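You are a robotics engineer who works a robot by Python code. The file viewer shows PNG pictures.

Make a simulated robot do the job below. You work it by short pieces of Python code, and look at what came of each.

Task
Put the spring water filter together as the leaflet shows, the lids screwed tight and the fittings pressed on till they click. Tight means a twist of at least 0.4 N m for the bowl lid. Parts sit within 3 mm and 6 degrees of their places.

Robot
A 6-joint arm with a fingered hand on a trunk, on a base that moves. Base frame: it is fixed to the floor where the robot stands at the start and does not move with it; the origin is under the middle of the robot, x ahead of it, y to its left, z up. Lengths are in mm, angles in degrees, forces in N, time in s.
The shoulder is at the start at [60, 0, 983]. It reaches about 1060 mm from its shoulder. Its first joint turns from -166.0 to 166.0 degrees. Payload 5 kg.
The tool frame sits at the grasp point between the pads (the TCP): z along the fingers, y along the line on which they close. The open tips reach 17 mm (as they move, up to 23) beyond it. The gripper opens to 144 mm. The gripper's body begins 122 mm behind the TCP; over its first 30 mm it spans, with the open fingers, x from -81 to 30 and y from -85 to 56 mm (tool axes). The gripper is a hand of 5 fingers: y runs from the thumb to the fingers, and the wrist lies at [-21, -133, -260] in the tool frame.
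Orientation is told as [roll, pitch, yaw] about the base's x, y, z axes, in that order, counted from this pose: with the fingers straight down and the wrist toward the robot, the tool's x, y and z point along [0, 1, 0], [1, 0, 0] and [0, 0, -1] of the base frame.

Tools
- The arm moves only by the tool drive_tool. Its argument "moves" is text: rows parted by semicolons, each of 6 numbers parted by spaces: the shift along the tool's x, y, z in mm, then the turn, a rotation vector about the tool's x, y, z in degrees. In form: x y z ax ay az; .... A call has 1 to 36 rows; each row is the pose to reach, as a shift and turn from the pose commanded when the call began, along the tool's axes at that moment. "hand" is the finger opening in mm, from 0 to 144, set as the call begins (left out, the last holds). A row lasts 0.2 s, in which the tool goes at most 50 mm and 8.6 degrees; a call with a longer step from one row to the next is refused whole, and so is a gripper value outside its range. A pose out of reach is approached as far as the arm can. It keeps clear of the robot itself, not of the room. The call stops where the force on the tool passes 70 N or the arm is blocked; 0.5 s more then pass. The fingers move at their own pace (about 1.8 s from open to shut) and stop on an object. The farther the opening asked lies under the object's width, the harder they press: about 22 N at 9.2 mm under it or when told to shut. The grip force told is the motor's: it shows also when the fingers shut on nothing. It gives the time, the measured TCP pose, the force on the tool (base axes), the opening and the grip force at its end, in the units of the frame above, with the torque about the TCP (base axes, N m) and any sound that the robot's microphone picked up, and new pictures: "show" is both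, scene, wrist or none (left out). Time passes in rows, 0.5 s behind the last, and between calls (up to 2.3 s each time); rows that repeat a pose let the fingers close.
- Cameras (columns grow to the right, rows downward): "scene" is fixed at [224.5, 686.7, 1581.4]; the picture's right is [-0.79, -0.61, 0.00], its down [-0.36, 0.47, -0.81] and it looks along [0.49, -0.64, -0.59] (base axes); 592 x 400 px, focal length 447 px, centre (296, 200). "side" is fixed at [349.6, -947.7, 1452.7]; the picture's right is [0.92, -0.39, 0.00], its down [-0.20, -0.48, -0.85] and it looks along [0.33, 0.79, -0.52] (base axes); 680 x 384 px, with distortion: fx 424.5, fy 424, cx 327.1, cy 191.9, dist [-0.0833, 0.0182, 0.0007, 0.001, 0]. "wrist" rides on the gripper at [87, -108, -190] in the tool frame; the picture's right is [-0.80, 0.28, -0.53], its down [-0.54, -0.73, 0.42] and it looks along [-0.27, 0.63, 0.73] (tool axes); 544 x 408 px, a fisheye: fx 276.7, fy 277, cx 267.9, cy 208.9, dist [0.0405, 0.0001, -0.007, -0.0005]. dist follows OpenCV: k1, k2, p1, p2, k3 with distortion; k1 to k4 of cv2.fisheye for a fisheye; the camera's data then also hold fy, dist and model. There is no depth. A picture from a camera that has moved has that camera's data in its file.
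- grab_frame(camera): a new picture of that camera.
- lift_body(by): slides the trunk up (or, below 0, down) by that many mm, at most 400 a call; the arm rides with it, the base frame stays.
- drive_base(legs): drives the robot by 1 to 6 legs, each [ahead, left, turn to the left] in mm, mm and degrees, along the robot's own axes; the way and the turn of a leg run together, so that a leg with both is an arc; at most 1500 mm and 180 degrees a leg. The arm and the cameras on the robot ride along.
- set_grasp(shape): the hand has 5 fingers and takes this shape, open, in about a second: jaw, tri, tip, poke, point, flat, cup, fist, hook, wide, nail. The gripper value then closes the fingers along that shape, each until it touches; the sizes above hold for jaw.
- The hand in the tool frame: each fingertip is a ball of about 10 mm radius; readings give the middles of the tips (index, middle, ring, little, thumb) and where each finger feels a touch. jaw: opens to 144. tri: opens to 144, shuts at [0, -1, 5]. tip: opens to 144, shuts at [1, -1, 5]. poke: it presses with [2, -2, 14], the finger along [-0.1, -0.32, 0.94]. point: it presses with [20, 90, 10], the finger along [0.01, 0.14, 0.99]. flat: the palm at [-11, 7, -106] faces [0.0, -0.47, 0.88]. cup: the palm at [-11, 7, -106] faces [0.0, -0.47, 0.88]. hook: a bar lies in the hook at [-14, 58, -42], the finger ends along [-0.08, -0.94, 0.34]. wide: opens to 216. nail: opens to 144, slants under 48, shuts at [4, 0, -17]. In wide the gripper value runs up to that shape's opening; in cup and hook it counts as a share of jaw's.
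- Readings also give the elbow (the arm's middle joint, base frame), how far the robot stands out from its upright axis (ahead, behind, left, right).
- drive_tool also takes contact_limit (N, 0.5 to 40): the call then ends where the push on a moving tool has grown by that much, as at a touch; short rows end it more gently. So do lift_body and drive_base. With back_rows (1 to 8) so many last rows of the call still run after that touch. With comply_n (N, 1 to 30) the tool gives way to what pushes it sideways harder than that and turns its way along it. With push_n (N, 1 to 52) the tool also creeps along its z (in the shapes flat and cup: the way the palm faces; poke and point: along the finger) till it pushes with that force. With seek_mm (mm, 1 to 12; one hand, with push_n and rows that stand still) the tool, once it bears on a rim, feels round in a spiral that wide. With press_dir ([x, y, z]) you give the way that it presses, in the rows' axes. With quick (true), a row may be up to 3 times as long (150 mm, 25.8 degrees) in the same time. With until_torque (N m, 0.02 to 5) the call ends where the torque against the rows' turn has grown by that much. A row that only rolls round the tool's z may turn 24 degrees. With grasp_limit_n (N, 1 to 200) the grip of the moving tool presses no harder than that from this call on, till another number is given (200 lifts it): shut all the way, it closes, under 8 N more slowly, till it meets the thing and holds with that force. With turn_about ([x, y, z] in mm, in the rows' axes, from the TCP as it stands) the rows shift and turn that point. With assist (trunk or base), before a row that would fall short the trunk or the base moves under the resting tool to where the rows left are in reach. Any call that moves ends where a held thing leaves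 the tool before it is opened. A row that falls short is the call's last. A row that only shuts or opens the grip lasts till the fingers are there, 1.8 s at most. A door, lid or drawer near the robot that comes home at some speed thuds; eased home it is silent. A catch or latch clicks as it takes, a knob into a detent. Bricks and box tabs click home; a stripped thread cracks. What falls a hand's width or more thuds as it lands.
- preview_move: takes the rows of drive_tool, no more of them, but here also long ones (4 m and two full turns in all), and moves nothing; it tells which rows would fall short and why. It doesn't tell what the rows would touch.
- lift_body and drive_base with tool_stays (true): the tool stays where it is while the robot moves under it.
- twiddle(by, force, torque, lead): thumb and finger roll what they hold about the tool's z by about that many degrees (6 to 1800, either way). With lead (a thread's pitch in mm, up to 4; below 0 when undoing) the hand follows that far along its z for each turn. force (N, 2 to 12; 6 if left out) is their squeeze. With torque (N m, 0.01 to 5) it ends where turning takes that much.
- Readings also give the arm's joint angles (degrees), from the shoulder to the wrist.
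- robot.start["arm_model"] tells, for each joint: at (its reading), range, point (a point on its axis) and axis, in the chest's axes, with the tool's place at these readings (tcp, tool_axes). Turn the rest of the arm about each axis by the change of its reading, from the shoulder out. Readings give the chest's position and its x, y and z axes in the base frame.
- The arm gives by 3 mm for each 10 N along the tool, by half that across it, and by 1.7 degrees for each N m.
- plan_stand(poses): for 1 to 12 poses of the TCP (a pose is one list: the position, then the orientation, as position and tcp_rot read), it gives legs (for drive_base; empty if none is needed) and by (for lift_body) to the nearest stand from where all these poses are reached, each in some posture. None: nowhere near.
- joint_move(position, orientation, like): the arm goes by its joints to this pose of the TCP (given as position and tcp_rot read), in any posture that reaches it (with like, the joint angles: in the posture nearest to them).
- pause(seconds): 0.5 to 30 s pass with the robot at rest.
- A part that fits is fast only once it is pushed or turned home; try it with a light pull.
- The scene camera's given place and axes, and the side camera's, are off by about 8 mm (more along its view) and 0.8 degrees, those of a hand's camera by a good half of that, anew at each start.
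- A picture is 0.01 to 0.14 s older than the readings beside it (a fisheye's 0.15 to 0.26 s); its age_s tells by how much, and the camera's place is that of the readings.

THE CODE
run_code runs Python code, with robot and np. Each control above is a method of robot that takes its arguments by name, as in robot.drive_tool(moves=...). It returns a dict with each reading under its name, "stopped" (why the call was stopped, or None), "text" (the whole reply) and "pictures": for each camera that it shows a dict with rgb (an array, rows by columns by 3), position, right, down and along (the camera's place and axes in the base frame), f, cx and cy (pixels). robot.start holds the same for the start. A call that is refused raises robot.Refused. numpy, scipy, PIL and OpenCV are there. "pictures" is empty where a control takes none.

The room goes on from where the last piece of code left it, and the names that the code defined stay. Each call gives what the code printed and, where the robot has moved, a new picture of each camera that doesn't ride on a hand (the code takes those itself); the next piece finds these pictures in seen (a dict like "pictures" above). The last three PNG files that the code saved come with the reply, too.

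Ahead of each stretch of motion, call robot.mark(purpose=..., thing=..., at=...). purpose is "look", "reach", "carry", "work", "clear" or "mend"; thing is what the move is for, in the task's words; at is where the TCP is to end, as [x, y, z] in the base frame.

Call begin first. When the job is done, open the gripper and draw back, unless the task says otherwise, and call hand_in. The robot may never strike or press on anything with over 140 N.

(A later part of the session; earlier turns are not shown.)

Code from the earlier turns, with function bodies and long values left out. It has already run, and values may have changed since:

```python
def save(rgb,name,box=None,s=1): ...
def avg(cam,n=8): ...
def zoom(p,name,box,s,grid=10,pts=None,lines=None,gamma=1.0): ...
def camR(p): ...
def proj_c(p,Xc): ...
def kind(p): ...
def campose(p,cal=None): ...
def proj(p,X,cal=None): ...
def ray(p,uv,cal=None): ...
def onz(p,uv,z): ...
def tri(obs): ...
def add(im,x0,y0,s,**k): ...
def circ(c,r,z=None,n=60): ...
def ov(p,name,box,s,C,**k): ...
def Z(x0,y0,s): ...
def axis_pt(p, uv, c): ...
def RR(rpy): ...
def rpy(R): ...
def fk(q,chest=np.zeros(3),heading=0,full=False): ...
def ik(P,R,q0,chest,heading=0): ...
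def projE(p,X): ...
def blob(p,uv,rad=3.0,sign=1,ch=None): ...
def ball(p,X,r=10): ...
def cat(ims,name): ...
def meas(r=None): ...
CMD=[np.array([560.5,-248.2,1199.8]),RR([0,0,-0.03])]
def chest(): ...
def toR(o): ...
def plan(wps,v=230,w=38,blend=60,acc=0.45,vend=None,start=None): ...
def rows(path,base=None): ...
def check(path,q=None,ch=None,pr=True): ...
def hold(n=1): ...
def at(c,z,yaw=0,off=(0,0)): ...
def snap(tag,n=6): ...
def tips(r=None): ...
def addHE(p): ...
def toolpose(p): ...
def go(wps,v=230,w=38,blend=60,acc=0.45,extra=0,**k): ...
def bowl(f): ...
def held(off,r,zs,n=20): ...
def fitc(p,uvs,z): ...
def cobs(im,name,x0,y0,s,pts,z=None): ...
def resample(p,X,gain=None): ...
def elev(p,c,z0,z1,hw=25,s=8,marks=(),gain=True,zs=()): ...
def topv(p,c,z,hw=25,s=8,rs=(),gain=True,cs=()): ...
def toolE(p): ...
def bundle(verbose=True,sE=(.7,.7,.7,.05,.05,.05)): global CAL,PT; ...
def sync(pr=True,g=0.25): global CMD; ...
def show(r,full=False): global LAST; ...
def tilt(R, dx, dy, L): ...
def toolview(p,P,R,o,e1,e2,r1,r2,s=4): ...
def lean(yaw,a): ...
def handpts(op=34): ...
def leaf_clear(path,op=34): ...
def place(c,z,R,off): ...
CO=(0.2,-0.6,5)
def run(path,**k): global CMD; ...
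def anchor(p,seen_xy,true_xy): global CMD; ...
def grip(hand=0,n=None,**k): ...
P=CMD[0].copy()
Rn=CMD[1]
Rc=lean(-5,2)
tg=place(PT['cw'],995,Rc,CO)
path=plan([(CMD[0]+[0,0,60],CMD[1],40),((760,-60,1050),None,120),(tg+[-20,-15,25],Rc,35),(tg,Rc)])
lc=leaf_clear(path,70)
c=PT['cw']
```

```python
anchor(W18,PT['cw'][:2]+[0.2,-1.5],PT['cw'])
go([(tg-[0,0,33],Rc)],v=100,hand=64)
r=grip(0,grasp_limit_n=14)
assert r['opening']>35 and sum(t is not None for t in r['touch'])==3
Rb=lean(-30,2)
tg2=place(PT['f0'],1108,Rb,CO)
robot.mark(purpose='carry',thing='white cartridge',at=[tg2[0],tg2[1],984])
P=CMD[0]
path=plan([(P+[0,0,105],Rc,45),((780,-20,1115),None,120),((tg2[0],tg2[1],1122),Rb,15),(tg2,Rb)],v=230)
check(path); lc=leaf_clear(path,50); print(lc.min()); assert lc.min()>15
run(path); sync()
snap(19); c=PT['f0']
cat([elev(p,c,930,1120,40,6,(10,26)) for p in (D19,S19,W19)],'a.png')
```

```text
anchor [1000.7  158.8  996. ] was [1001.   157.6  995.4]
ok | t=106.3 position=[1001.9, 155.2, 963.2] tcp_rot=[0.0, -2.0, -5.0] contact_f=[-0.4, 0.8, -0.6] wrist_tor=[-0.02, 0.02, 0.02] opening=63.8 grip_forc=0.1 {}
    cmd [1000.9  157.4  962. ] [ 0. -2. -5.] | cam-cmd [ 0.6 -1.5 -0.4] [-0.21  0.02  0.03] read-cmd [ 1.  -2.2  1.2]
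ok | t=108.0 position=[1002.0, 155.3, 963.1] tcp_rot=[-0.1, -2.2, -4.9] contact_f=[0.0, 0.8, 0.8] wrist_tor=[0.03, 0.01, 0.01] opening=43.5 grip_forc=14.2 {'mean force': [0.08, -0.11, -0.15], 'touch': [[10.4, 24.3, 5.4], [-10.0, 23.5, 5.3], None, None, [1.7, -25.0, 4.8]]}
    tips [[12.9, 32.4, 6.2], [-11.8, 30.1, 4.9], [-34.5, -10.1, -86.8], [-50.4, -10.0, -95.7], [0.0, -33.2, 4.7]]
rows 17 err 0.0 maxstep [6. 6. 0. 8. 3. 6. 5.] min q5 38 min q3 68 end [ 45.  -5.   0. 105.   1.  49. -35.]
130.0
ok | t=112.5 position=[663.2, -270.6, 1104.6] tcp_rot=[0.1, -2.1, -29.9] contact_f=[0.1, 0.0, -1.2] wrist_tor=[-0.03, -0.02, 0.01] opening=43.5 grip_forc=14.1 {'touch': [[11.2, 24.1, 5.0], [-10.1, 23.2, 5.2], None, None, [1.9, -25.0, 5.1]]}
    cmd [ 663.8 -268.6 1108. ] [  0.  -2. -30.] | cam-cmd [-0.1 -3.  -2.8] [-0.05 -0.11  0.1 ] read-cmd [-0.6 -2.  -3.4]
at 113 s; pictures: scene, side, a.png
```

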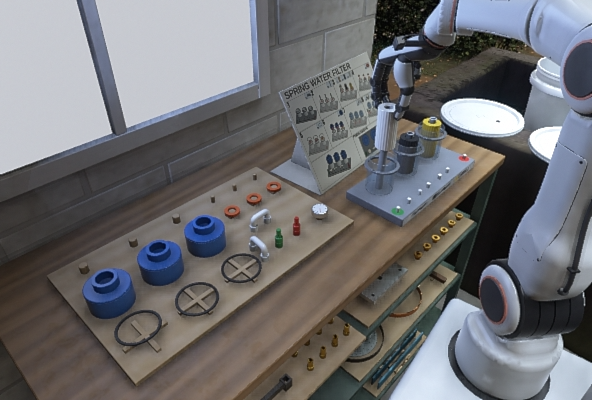

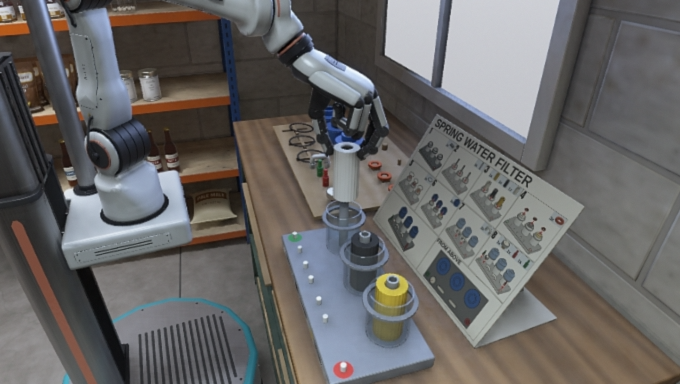

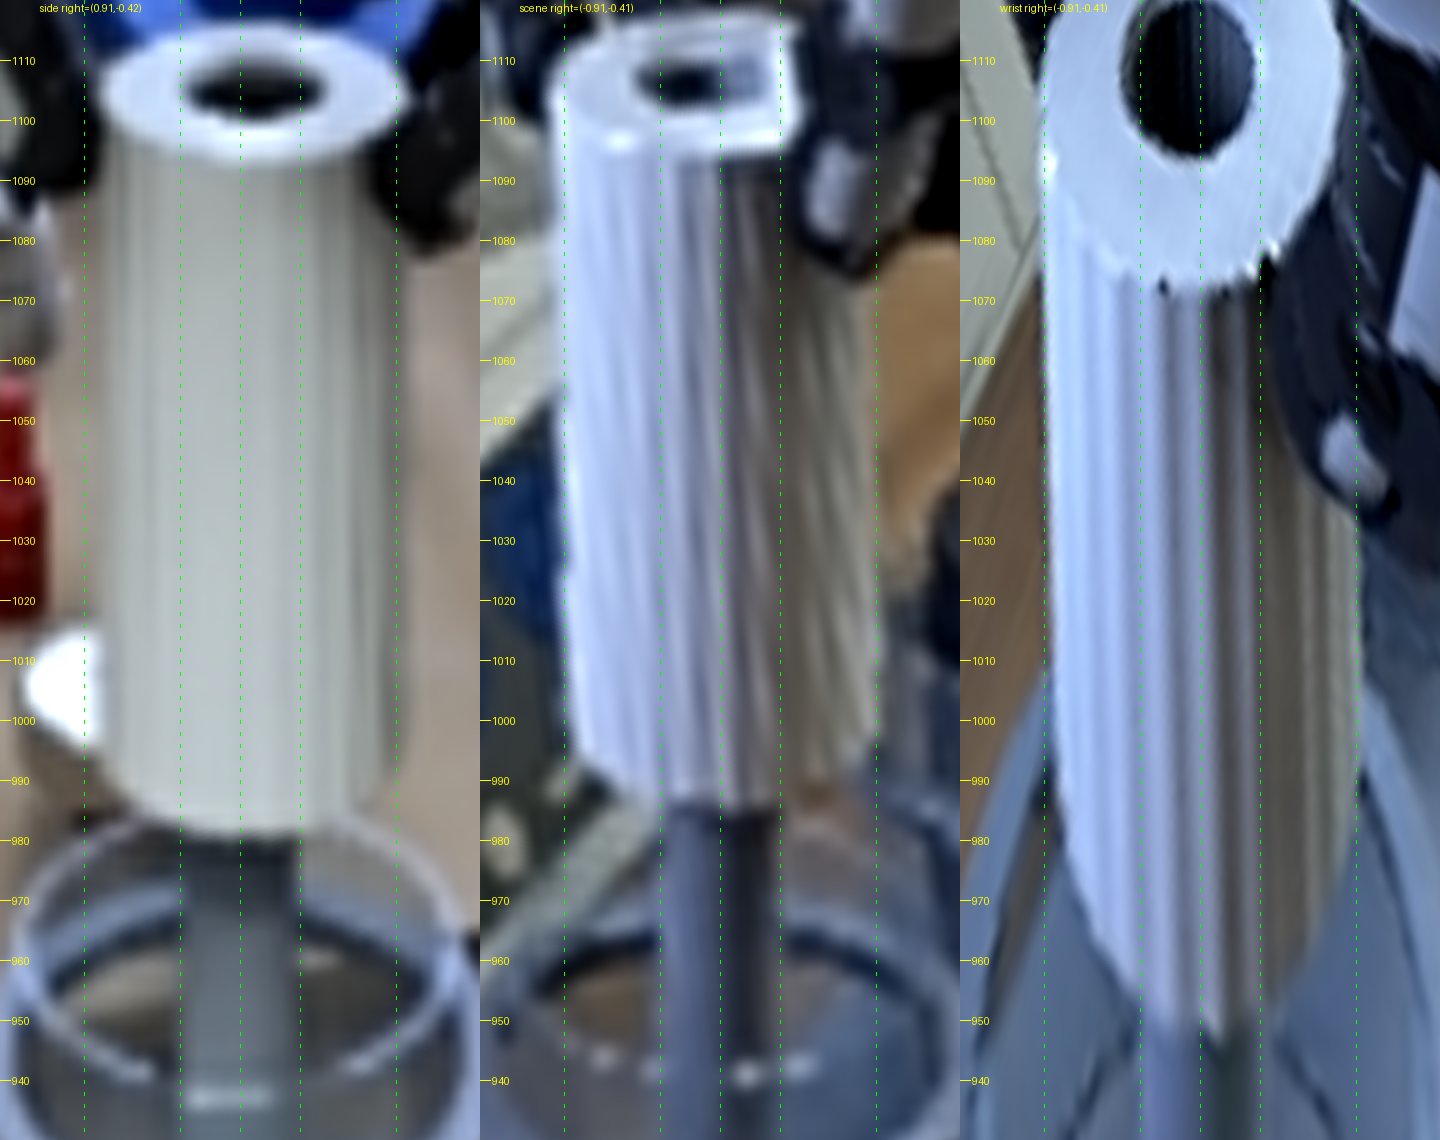

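```python
P=CMD[0].copy(); Rn=tilt(CMD[1],1.9,3.6,108)
r=go([(P+[-2.5,0.7,-2],Rn,1),(P+[-2.5,0.7,-122],Rn)],v=25,w=4,acc=0.2,contact_limit=5)
snap(20); c=PT['f0']
cat([elev(p,c,850,1010,45,5,(10,26,37)) for p in (D20,S20,W20)],'a.png')
```

```text
ok | t=118.5 position=[661.2, -268.5, 984.1] tcp_rot=[2.2, -1.8, -30.0] contact_f=[0.5, -0.8, -1.0] wrist_tor=[-0.07, -0.01, 0.03] opening=42.3 grip_forc=13.8 {'touch': [[11.3, 25.4, 5.8], [-11.0, 22.9, 4.7], None, None, [2.1, -25.2, 4.9]]}
    cmd [ 661.2 -268.5  985.2] [  2.16  -1.96 -30.04] | cam-cmd [ 0.6  0.  -0.2] [ 0.11 -0.09  0.03] read-cmd [-0.   0.  -1.1]
at 119 s; pictures: scene, side, a.png
```

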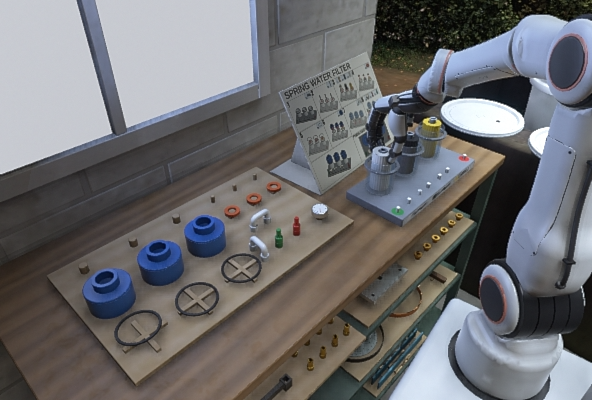

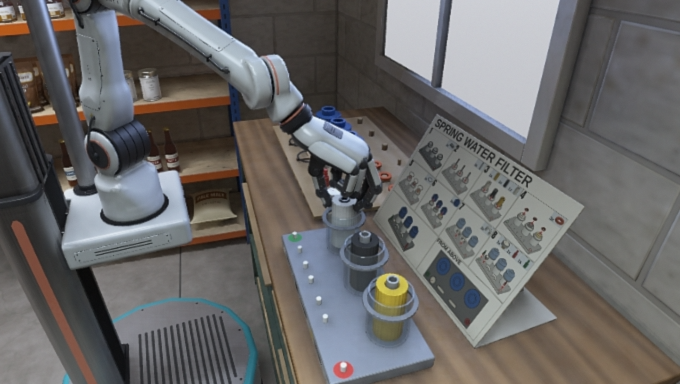

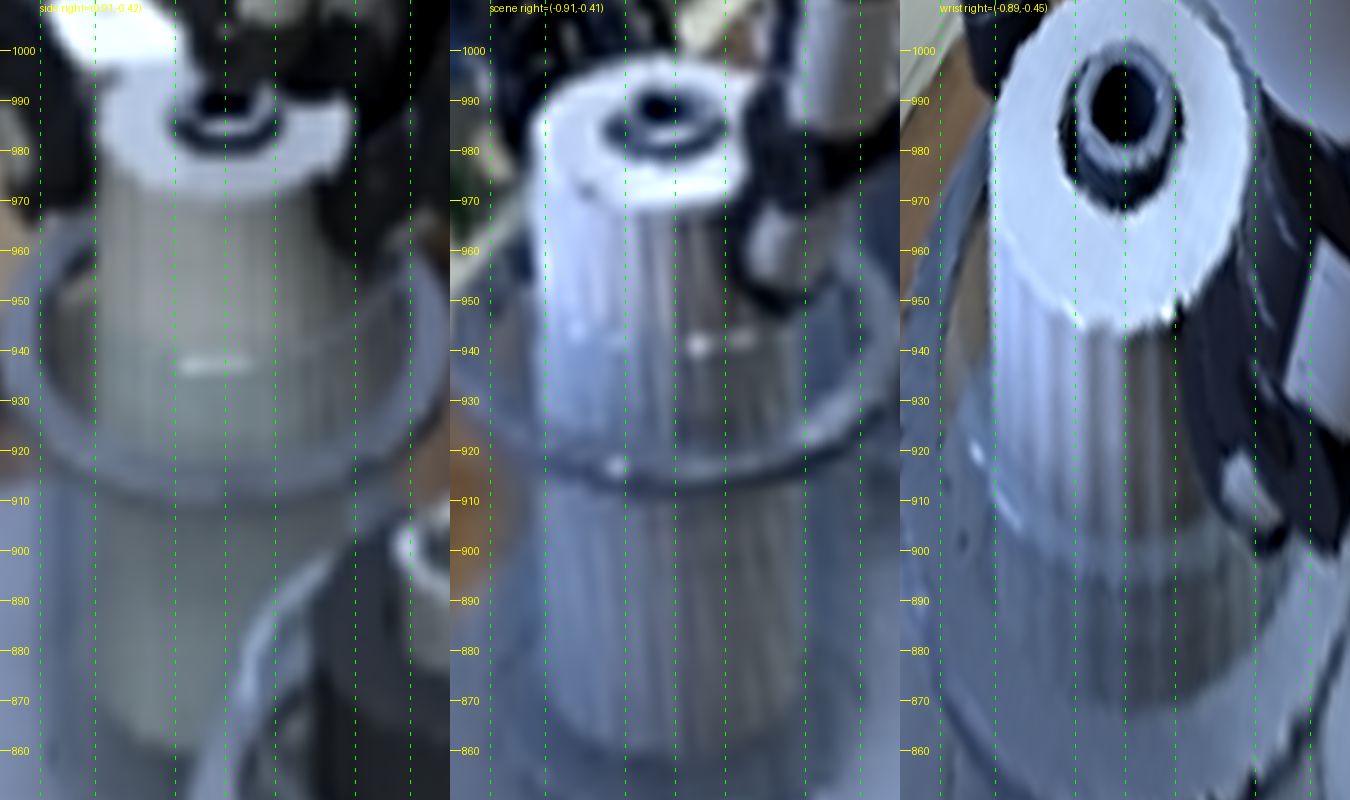

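```python
robot.mark(purpose='clear',thing='white cartridge',at=[CMD[0][0],CMD[0][1],1030])
grip(64)
WO=(0.2,0.0,5)
Rw=lean(-40,1.5)
tg=place(PT['w2'],905,Rw,WO)
robot.mark(purpose='reach',thing='first washer',at=[tg[0],tg[1],875])
path=plan([(CMD[0]+[0,0,55],CMD[1],35),((790,-70,1020),None,100),(tg+[0,0,50],Rw,40),(tg,Rw)])
check(path); lc=leaf_clear(path,60); print(lc.min()); assert lc.min()>15
r=run(path,hand=50); sync(); print(r['fingertips'])
snap(21); c=PT['w2']
cat([topv(W21,c,c[2],35,10,(11,19.5)),elev(D21,PT['f0'],850,1010,45,5,(10,26,37)),elev(S21,PT['f0'],850,1010,45,5,(10,26,37))],'b.png')
zoom(W21,'a.png',(100,150,400,408),5,grid=50)
```

```text
ok | t=120.9 position=[661.1, -268.2, 984.3] tcp_rot=[2.4, -1.8, -29.9] contact_f=[-0.2, 0.0, -0.2] wrist_tor=[0.02, 0.01, 0.02] opening=63.0 grip_forc=0.1 {'mean force': [0.04, -0.09, -0.25]}
    tips [[11.3, 41.0, 5.1], [-11.6, 41.8, 5.8], [-34.7, -9.2, -79.5], [-52.2, -11.8, -88.5], [-0.3, -44.1, 4.5]]
rows 14 err 0.0 maxstep [ 6.  5.  0.  5. 10.  4. 14.] min q5 32 min q3 95 end [ -5.  26.   0.  96. -57.  44.  65.]
61.0
ok | t=124.9 position=[909.5, 51.8, 904.3] tcp_rot=[0.4, -1.1, -40.1] contact_f=[-0.2, 0.4, 0.6] wrist_tor=[-0.01, -0.01, 0.03] opening=50.6 grip_forc=0.0 {}
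    cmd [908.8  52.4 905. ] [  0.   -1.5 -40. ] | cam-cmd [ 1.3 -0.7 -0.9] [ 0.39  0.04 -0.01] read-cmd [ 0.7 -0.6 -0.7]
[[11.6, 35.1, 6.2], [-12.4, 35.2, 5.7], [-34.7, -9.2, -77.9], [-51.3, -11.6, -88.0], [0.1, -36.4, 4.4]]
at 125 s; pictures: scene, side, b.png, a.png
```

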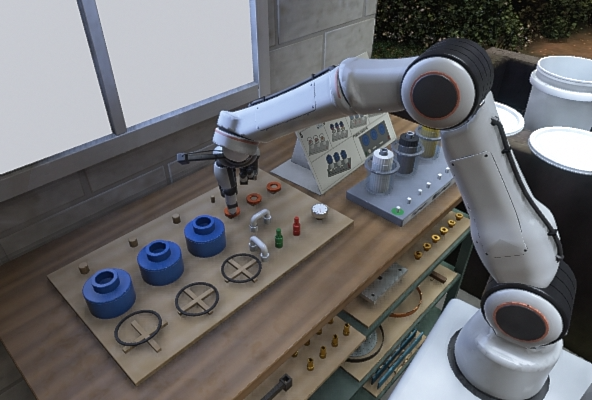

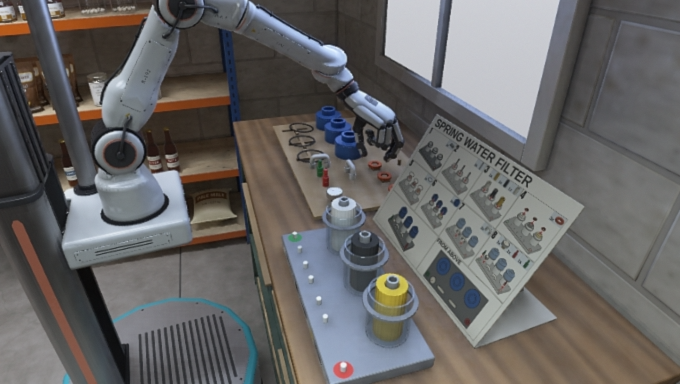

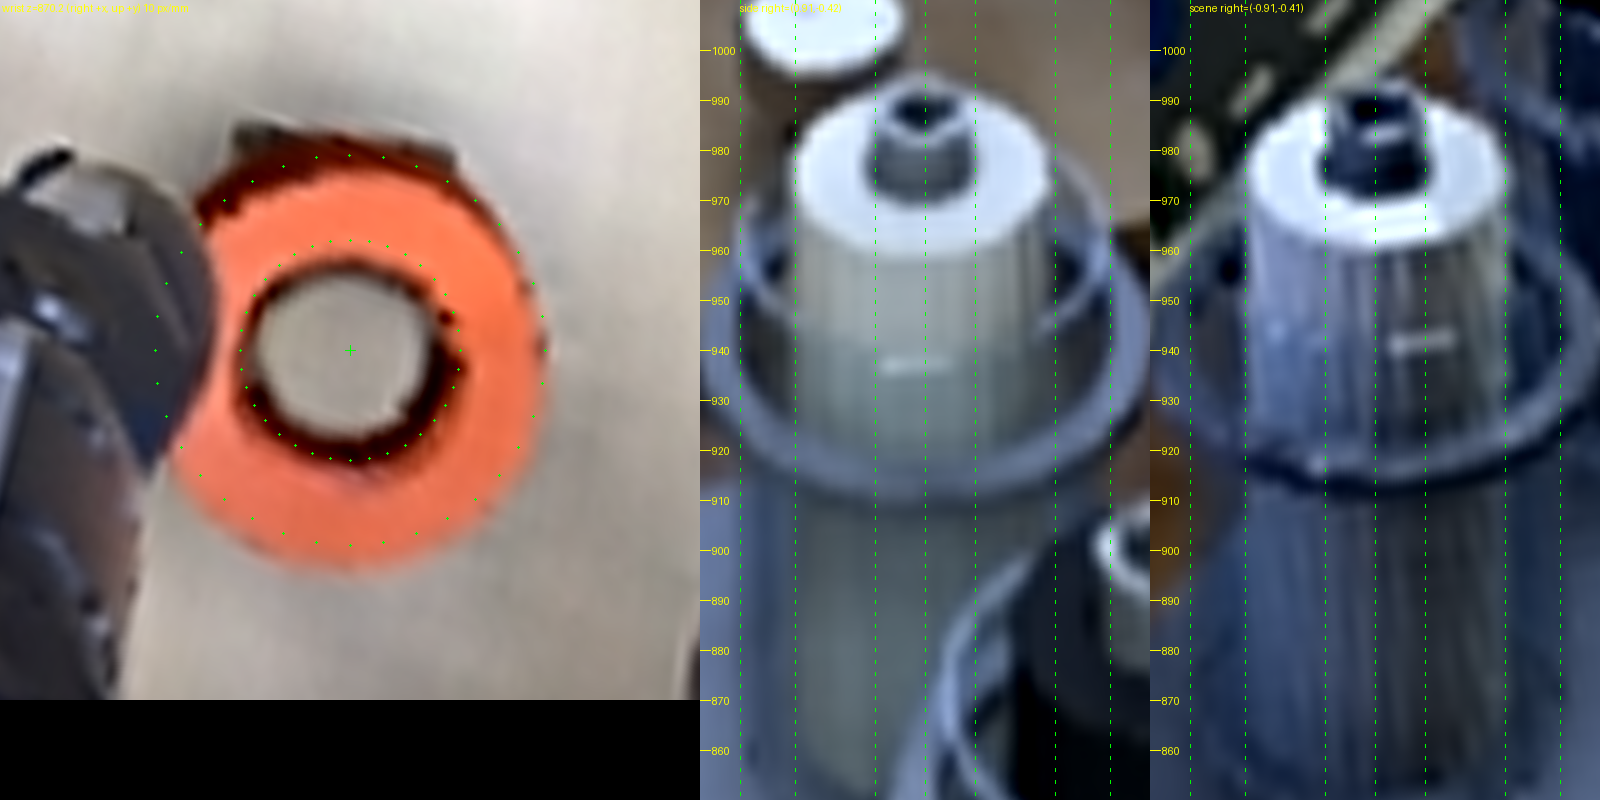

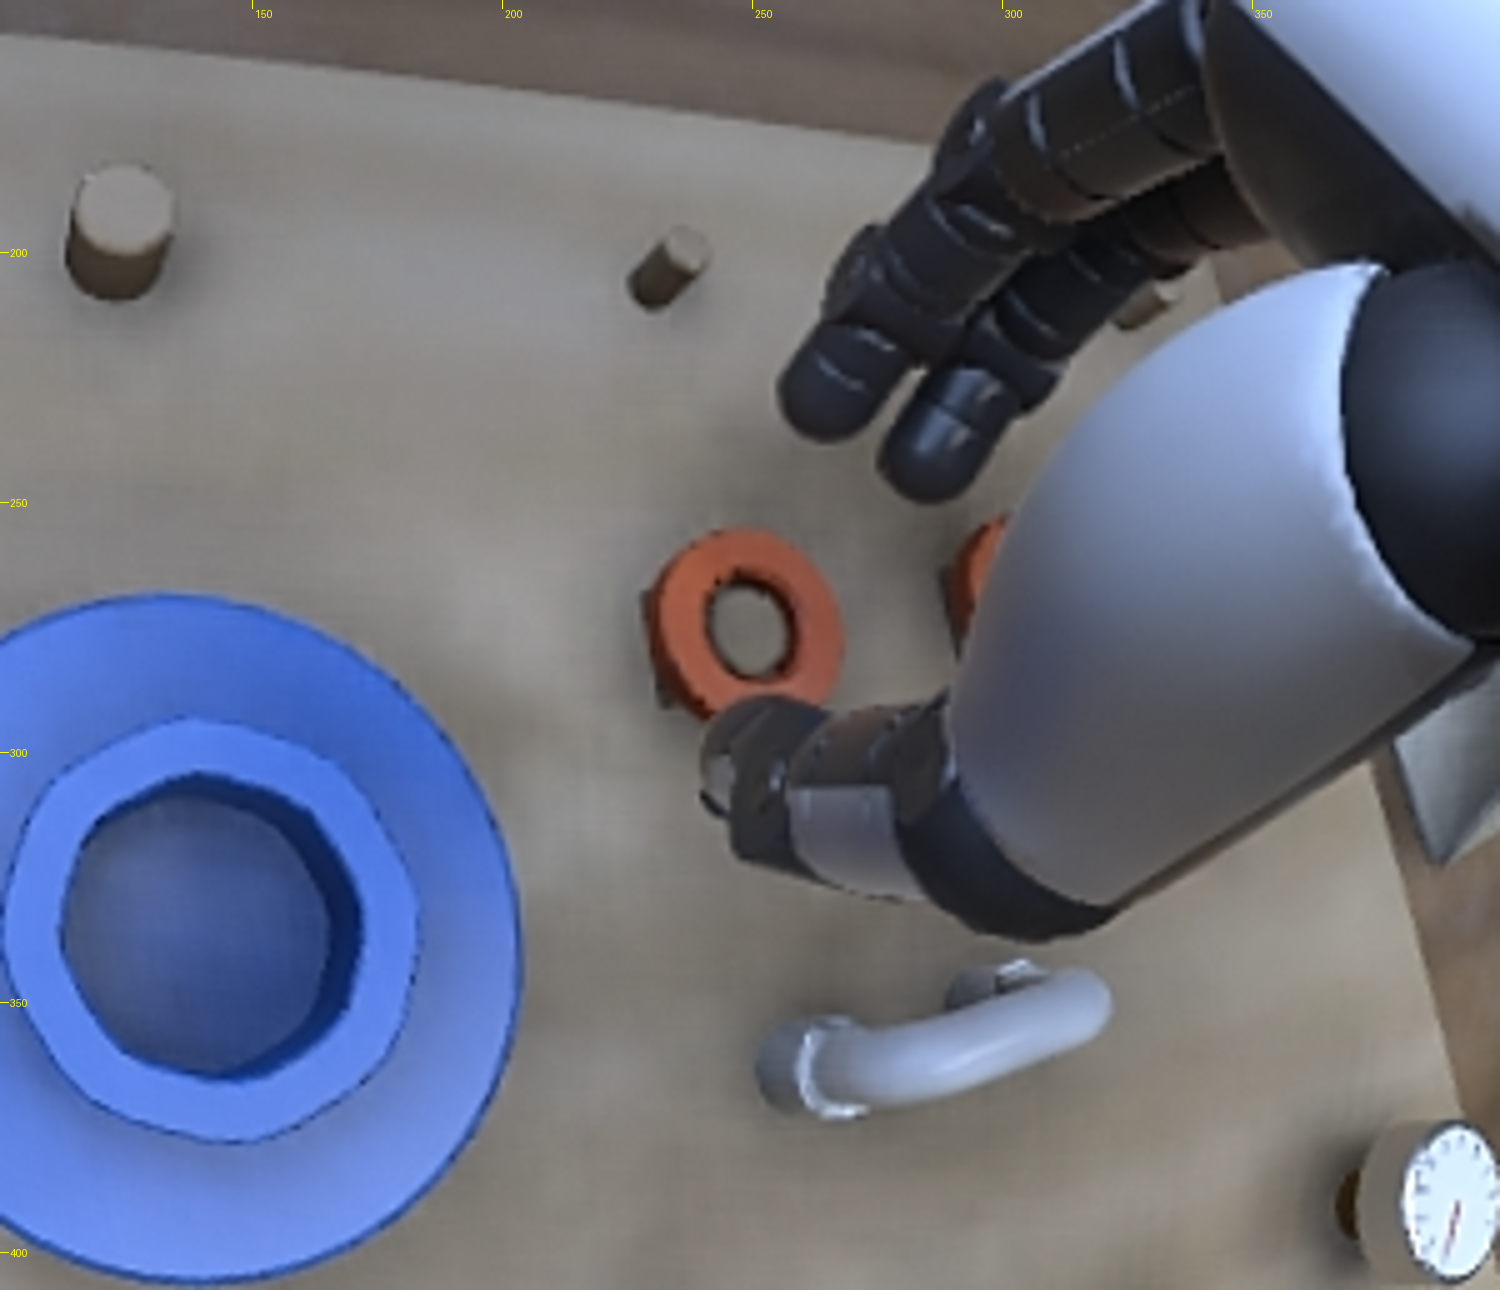

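```python
anchor(W21,PT['w2'][:2]+[0,-2.2],PT['w2'])
r=go([((tg[0],tg[1],898),Rw,3),((tg[0],tg[1],869),Rw)],v=25,acc=0.2,contact_limit=2.5)
print(r['fingertips'])
snap(22); c=PT['w2']
cat([topv(W22,c,c[2],50,7,(11,20)),elev(D22,c,840,920,60,6,(20,)),elev(S22,c,840,920,50,6,(20,))],'b.png')
```

```text
anchor [910.2  53.9 904.5] was [909.1  52.2 904.8]
STOP stopped in row 9: the force on the tool changed by as much as was asked; the commanded pose now lies on the row's line, as far along as the tool got | t=127.2 position=[910.1, 50.1, 875.1] tcp_rot=[0.1, -1.6, -40.1] contact_f=[0.1, -0.6, 1.2] wrist_tor=[0.05, 0.01, 0.0] opening=50.8 grip_forc=0.1 {'touch': [None, None, None, None, [5.0, -40.3, 17.3]], 'stopped in row 9': "the force on the tool changed by as much as was asked; the commanded pose now lies on the row's line, as far along as the tool got"}
    cmd [908.8  52.4 875. ] [  0.   -1.5 -40. ] | cam-cmd [-0.2 -2.2  0.5] [-0.06 -0.17 -0.03] read-cmd [ 1.3 -2.3  0.1]
[[11.6, 35.1, 6.2], [-12.4, 35.2, 5.7], [-34.7, -9.2, -77.9], [-51.3, -11.6, -88.0], [0.1, -36.4, 4.4]]
at 127 s; pictures: scene, side
```

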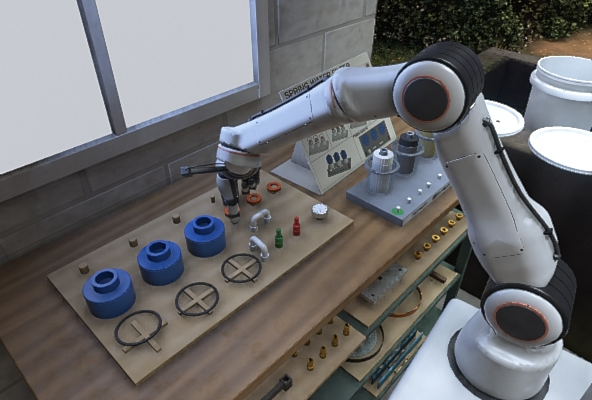

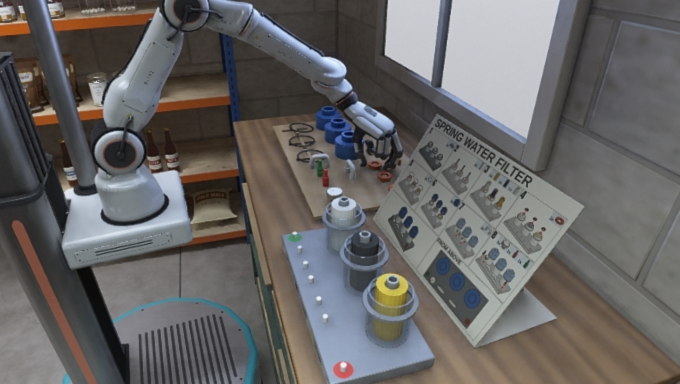

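```python
cat([topv(W22,c,c[2],50,7,(11,20)),elev(D22,c,840,920,60,6,(20,)),elev(S22,c,840,920,50,6,(20,))],'c.png')
```

```text
at 127 s; pictures: none, as the robot has not moved
```

```python
cat([topv(W22,c,c[2],50,7,(11,20)),elev(D22,c,840,920,60,5,(20,)),elev(S22,c,840,920,50,5,(20,))],'a.png')
```

```text
at 127 s; pictures: a.png
```

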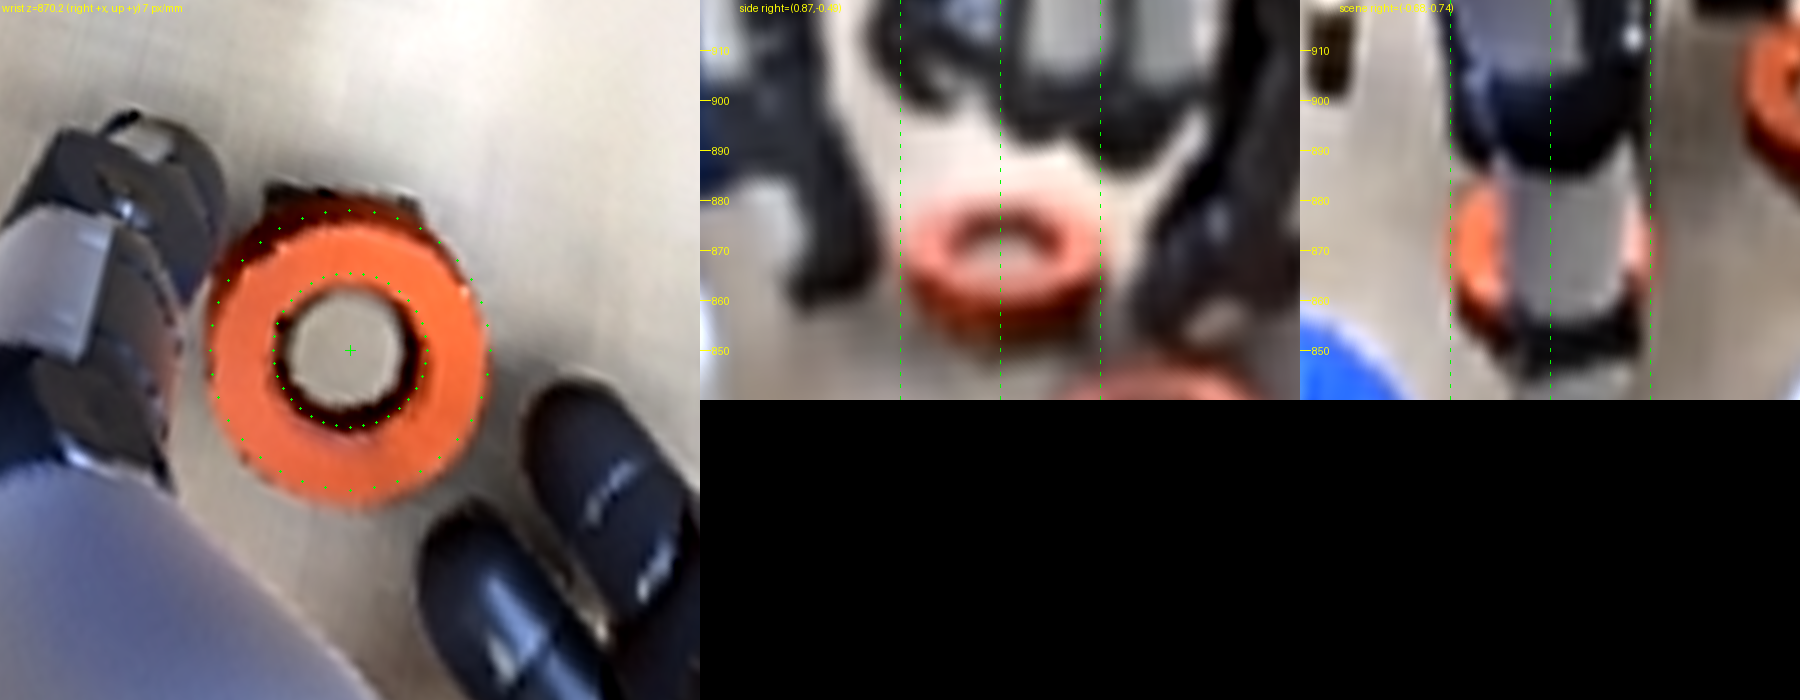

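```python
r=grip(0,n=4,grasp_limit_n=8)
snap(23)
cat([topv(W23,c,c[2],50,7,(11,20)),elev(D23,c,840,920,60,5,(20,)),elev(S23,c,840,920,50,5,(20,))],'a.png')
```

```text
ok | t=129.1 position=[910.0, 50.3, 875.4] tcp_rot=[0.2, -1.5, -40.0] contact_f=[-0.7, 0.2, 1.4] wrist_tor=[0.05, 0.02, -0.01] opening=31.4 grip_forc=5.5 {'mean force': [0.13, 0.16, 0.86], 'touch': [[8.6, 17.8, 6.6], [-6.2, 17.6, 5.4], None, None, [-0.4, -22.2, 6.7]]}
    tips [[12.9, 25.1, 6.9], [-12.1, 23.9, 4.3], [-35.1, -9.4, -86.8], [-51.3, -9.4, -94.7], [-0.2, -29.7, 4.3]]
at 129 s; pictures: scene, side, a.png
```

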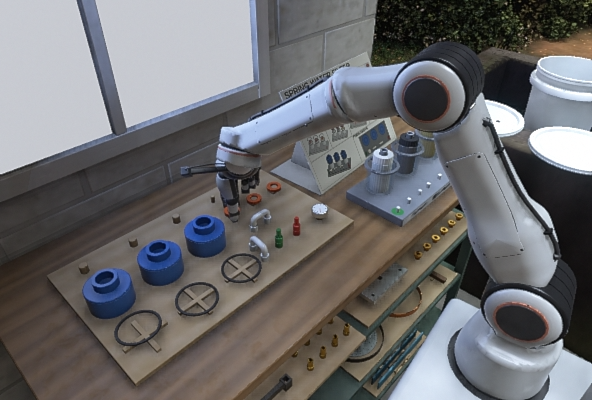

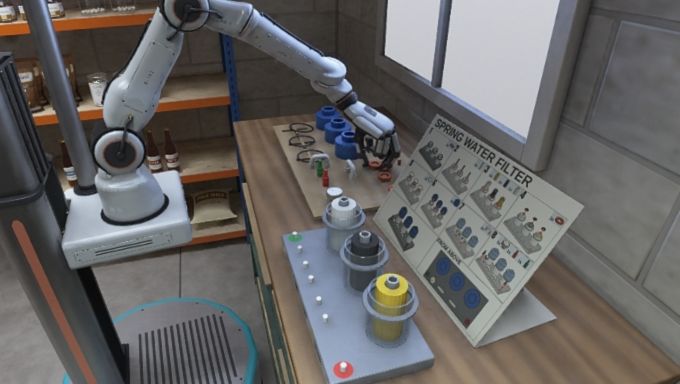

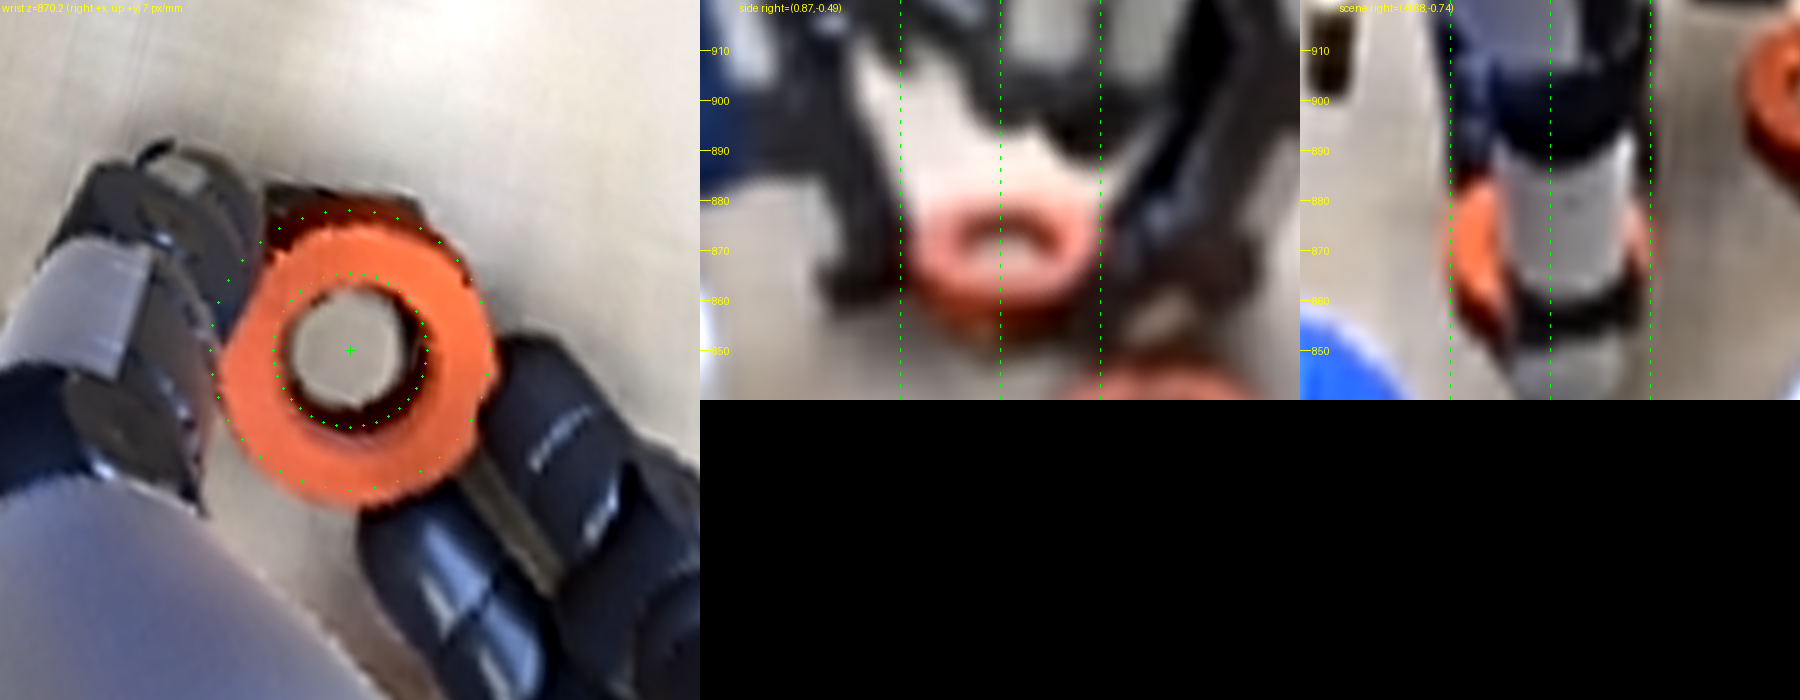

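```python
WO=(0.6,-1.5,6)
Rb=lean(-40,1.5)
tg2=place(PT['f2'],1010,Rb,WO)
robot.mark(purpose='carry',thing='first washer',at=[tg2[0],tg2[1],990])
P=CMD[0]
path=plan([(P+[0,0,80],Rw,50),((760,-110,1030),None,100),((tg2[0],tg2[1],1035),Rb,20),(tg2,Rb)],v=220,acc=0.6)
check(path); lc=leaf_clear(path,40); print(lc.min()); assert lc.min()>15
run(path); sync()
snap(24); c=PT['f2']
cat([elev(p,c,950,1040,35,7,(10,20)) for p in (D24,S24,W24)],'a.png')
zt=toolpose(W24)[0][2]
cat([topv(W24,c,zt-5.5,35,9,(11,20)),topv(W24,c,988.5,35,9,(6,10)),topv(W24,c,977,35,9,(13,26))],'b.png')
```

```text
rows 20 err 0.0 maxstep [ 6.  5.  0.  6.  7.  3. 10.] min q5 36 min q3 79 end [ 62.  27.   0.  79.   9.  46. -46.]
65.0
ok | t=134.2 position=[638.5, -518.8, 1010.6] tcp_rot=[0.0, -1.3, -40.0] contact_f=[0.1, -1.5, 0.0] wrist_tor=[-0.03, 0.01, -0.02] opening=31.7 grip_forc=8.0 {'touch': [[9.1, 17.9, 5.6], [-6.5, 17.1, 4.8], None, None, [-0.6, -20.2, 3.9]]}
    cmd [ 637.  -518.7 1010. ] [  0.   -1.5 -40. ] | cam-cmd [2.1 0.3 0.1] [ 0.07  0.33 -0.02] read-cmd [ 1.5 -0.1  0.6]
at 134 s; pictures: scene, side, a.png, b.png
```

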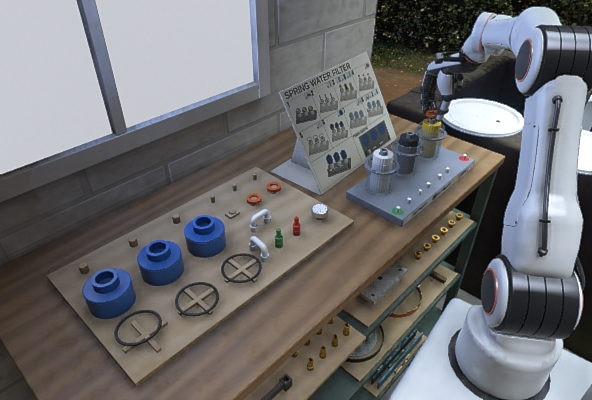

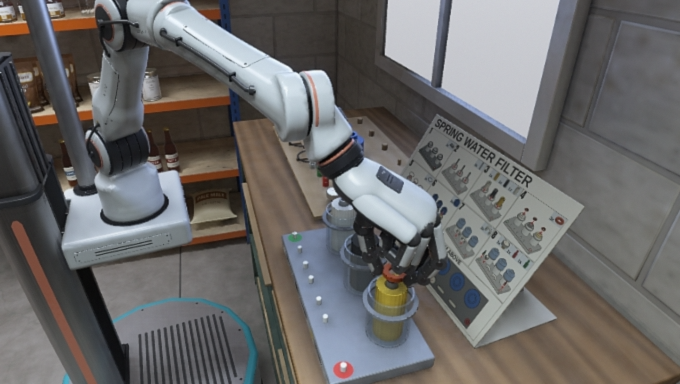

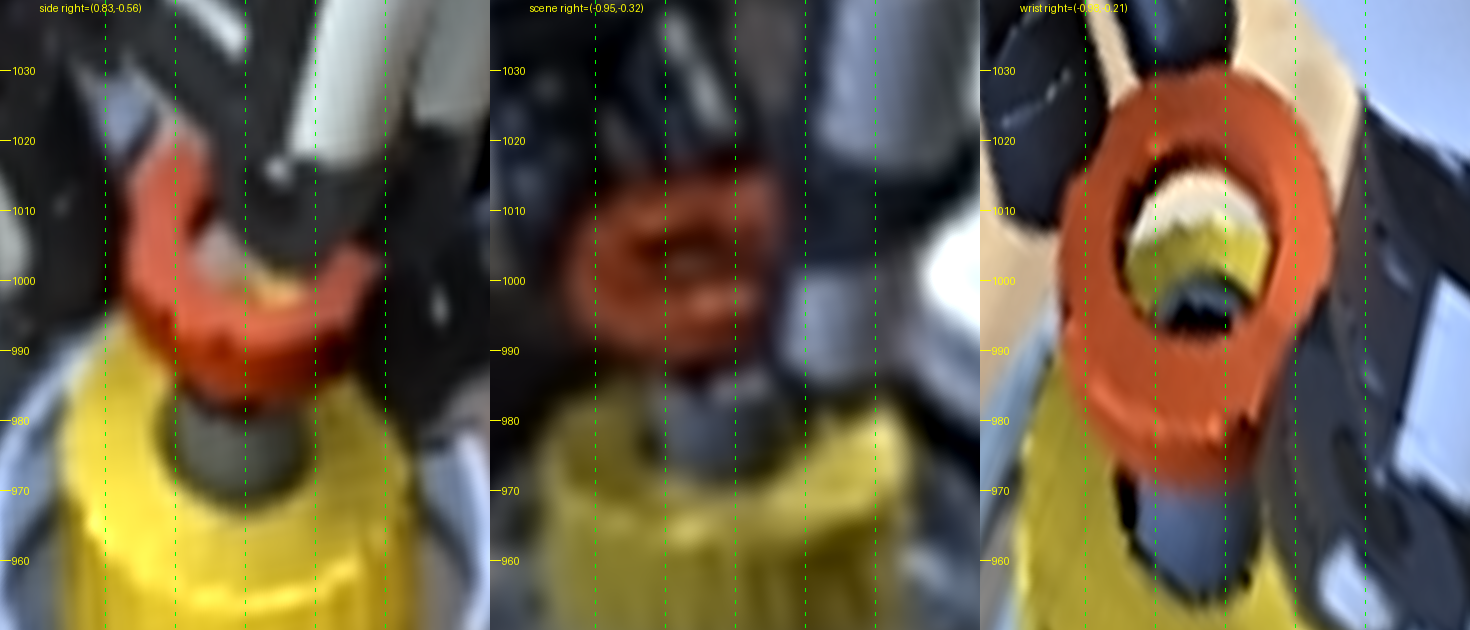

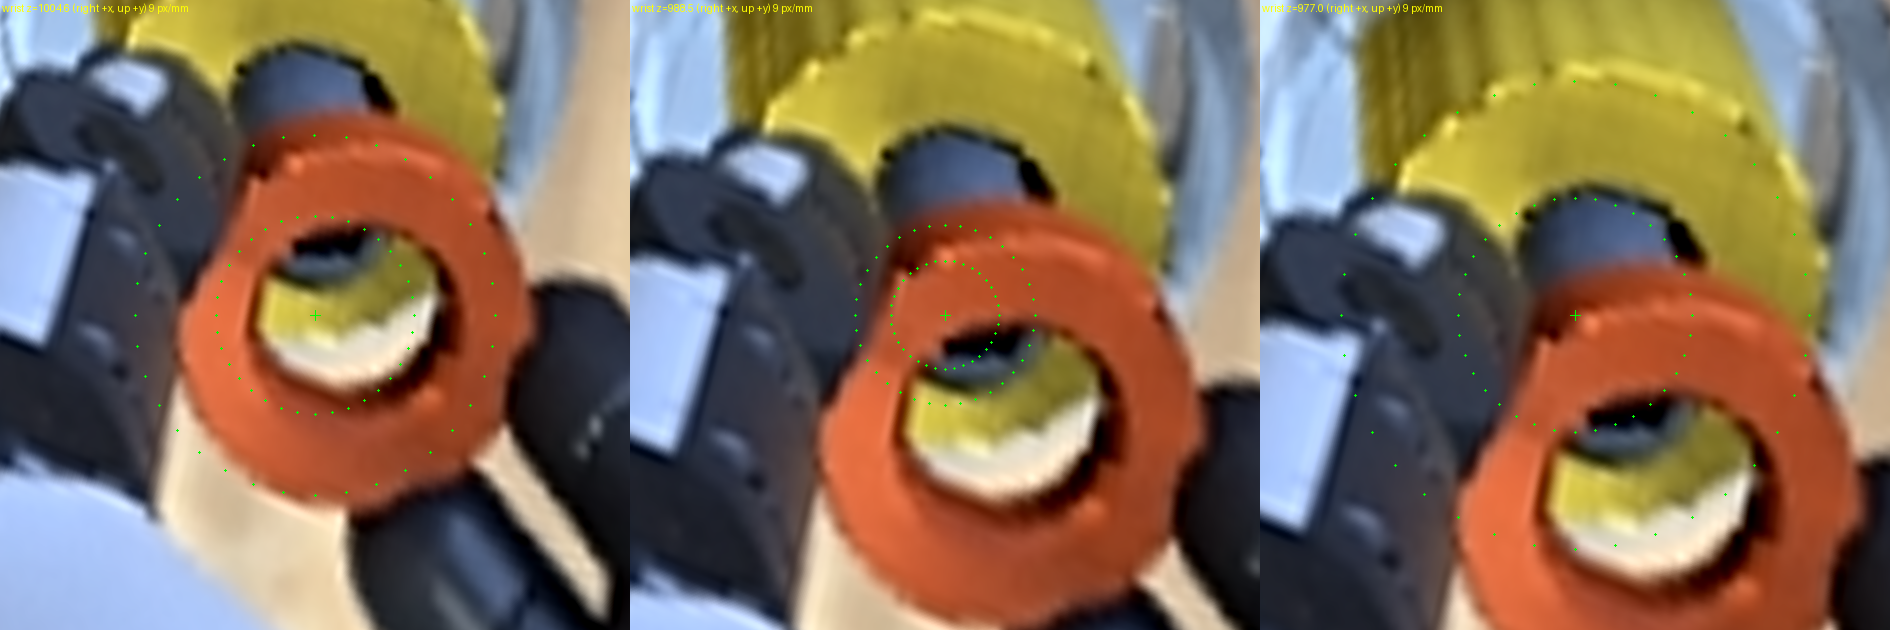

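```python
def lower(d,dz,Rn=None,lim=3,v=25,first=-1.5):
    P=CMD[0].copy(); Rn=CMD[1] if Rn is None else Rn
    A=P+[d[0],d[1],first]
    path=plan([(A,Rn)],v=12,w=6,acc=0.01)+plan([(P+[d[0],d[1],dz],Rn)],v=v,acc=0.25,start=(A,Rn))
    r=run(path,contact_limit=lim); sync(); return r
r=lower((-1.6,2.8),-23,lim=2.5)
snap(25)
cat([elev(p,c,950,1040,35,7,(10,20)) for p in (D25,S25,W25)],'a.png')
```

```text
STOP stopped in row 7: the force on the tool changed by as much as was asked; the commanded pose now lies on the row's line, as far along as the tool got | t=136.1 position=[635.3, -516.7, 998.1] tcp_rot=[-0.2, -1.2, -40.0] contact_f=[-0.3, -0.3, 0.1] wrist_tor=[-0.01, 0.0, 0.02] opening=32.2 grip_forc=7.8 {'touch': [[9.8, 18.1, 5.3], [-6.6, 16.7, 5.0], None, None, [-0.5, -19.7, 4.1]], 'stopped in row 7': "the force on the tool changed by as much as was asked; the commanded pose now lies on the row's line, as far along as the tool got"}
    cmd [ 635.8 -515.8  998.1] [ -0.05  -1.4  -40.  ] | cam-cmd [-1.6 -0.6  0.4] [ 0.15  0.18 -0.12] read-cmd [-0.5 -0.9  0. ]
at 136 s; pictures: scene, side, a.png
```

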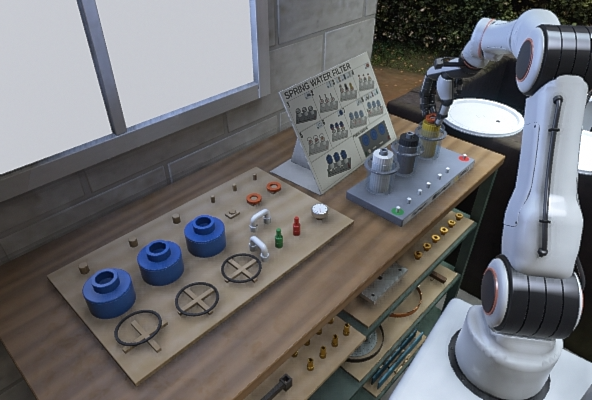

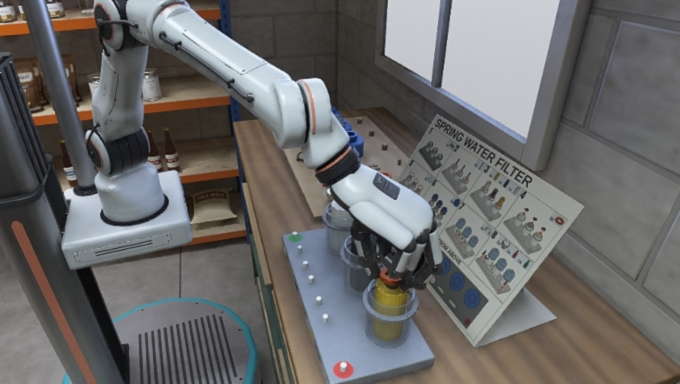

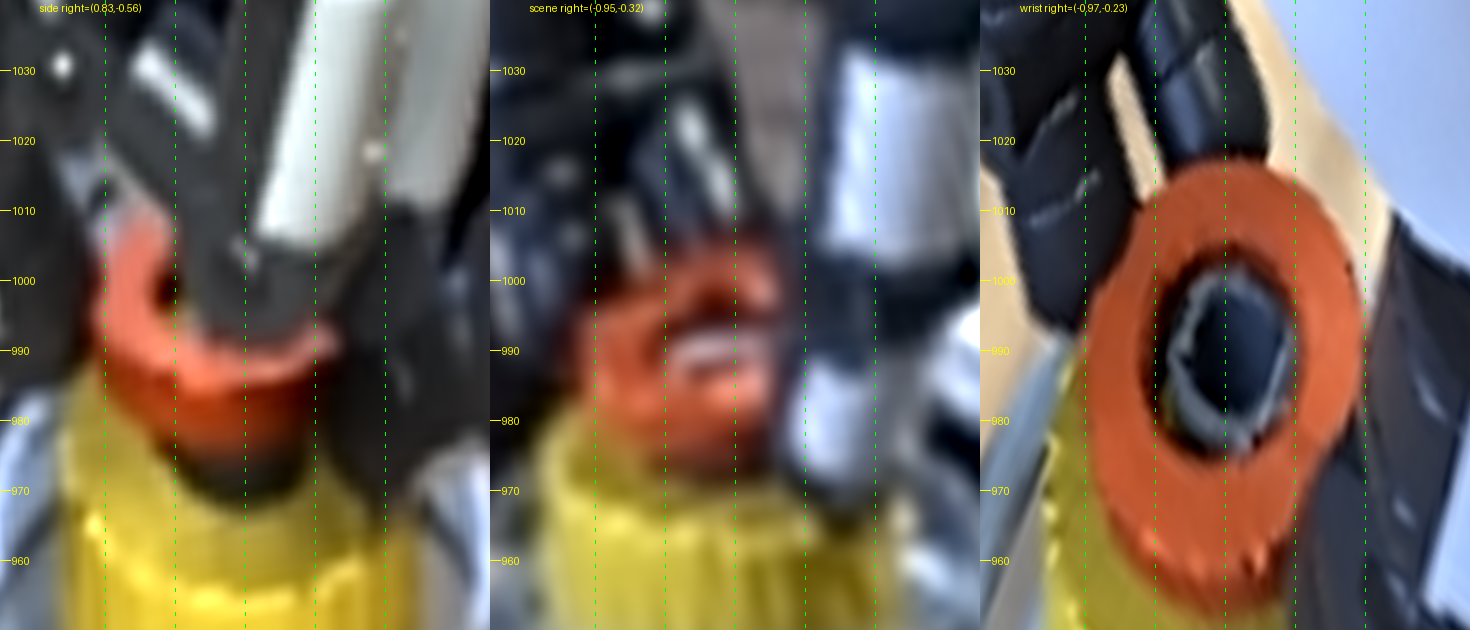

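```python
P=CMD[0].copy()
r=go([(P+[-0.6,-0.3,-10],CMD[1])],v=20,acc=0.2,contact_limit=3)
snap(25)
cat([elev(p,c,950,1040,35,7,(10,20)) for p in (D25,S25,W25)],'a.png')
```

```text
STOP stopped in row 3: the force on the tool changed by as much as was asked; the commanded pose now lies on the row's line, as far along as the tool got | t=137.2 position=[634.7, -517.5, 995.8] tcp_rot=[-0.2, -1.2, -40.0] contact_f=[-0.4, 0.2, -0.7] wrist_tor=[-0.01, -0.02, 0.0] opening=32.3 grip_forc=8.1 {'touch': [[8.5, 18.2, 5.3], [-6.7, 17.2, 3.8], None, None, [-0.3, -19.6, 3.9]], 'stopped in row 3': "the force on the tool changed by as much as was asked; the commanded pose now lies on the row's line, as far along as the tool got"}
    cmd [ 635.4 -516.1  995.8] [ -0.05  -1.33 -40.05] | cam-cmd [-1.4 -0.1  0.5] [ 0.09  0.05 -0.01] read-cmd [-0.7 -1.4  0. ]
at 137 s; pictures: scene, side, a.png
```

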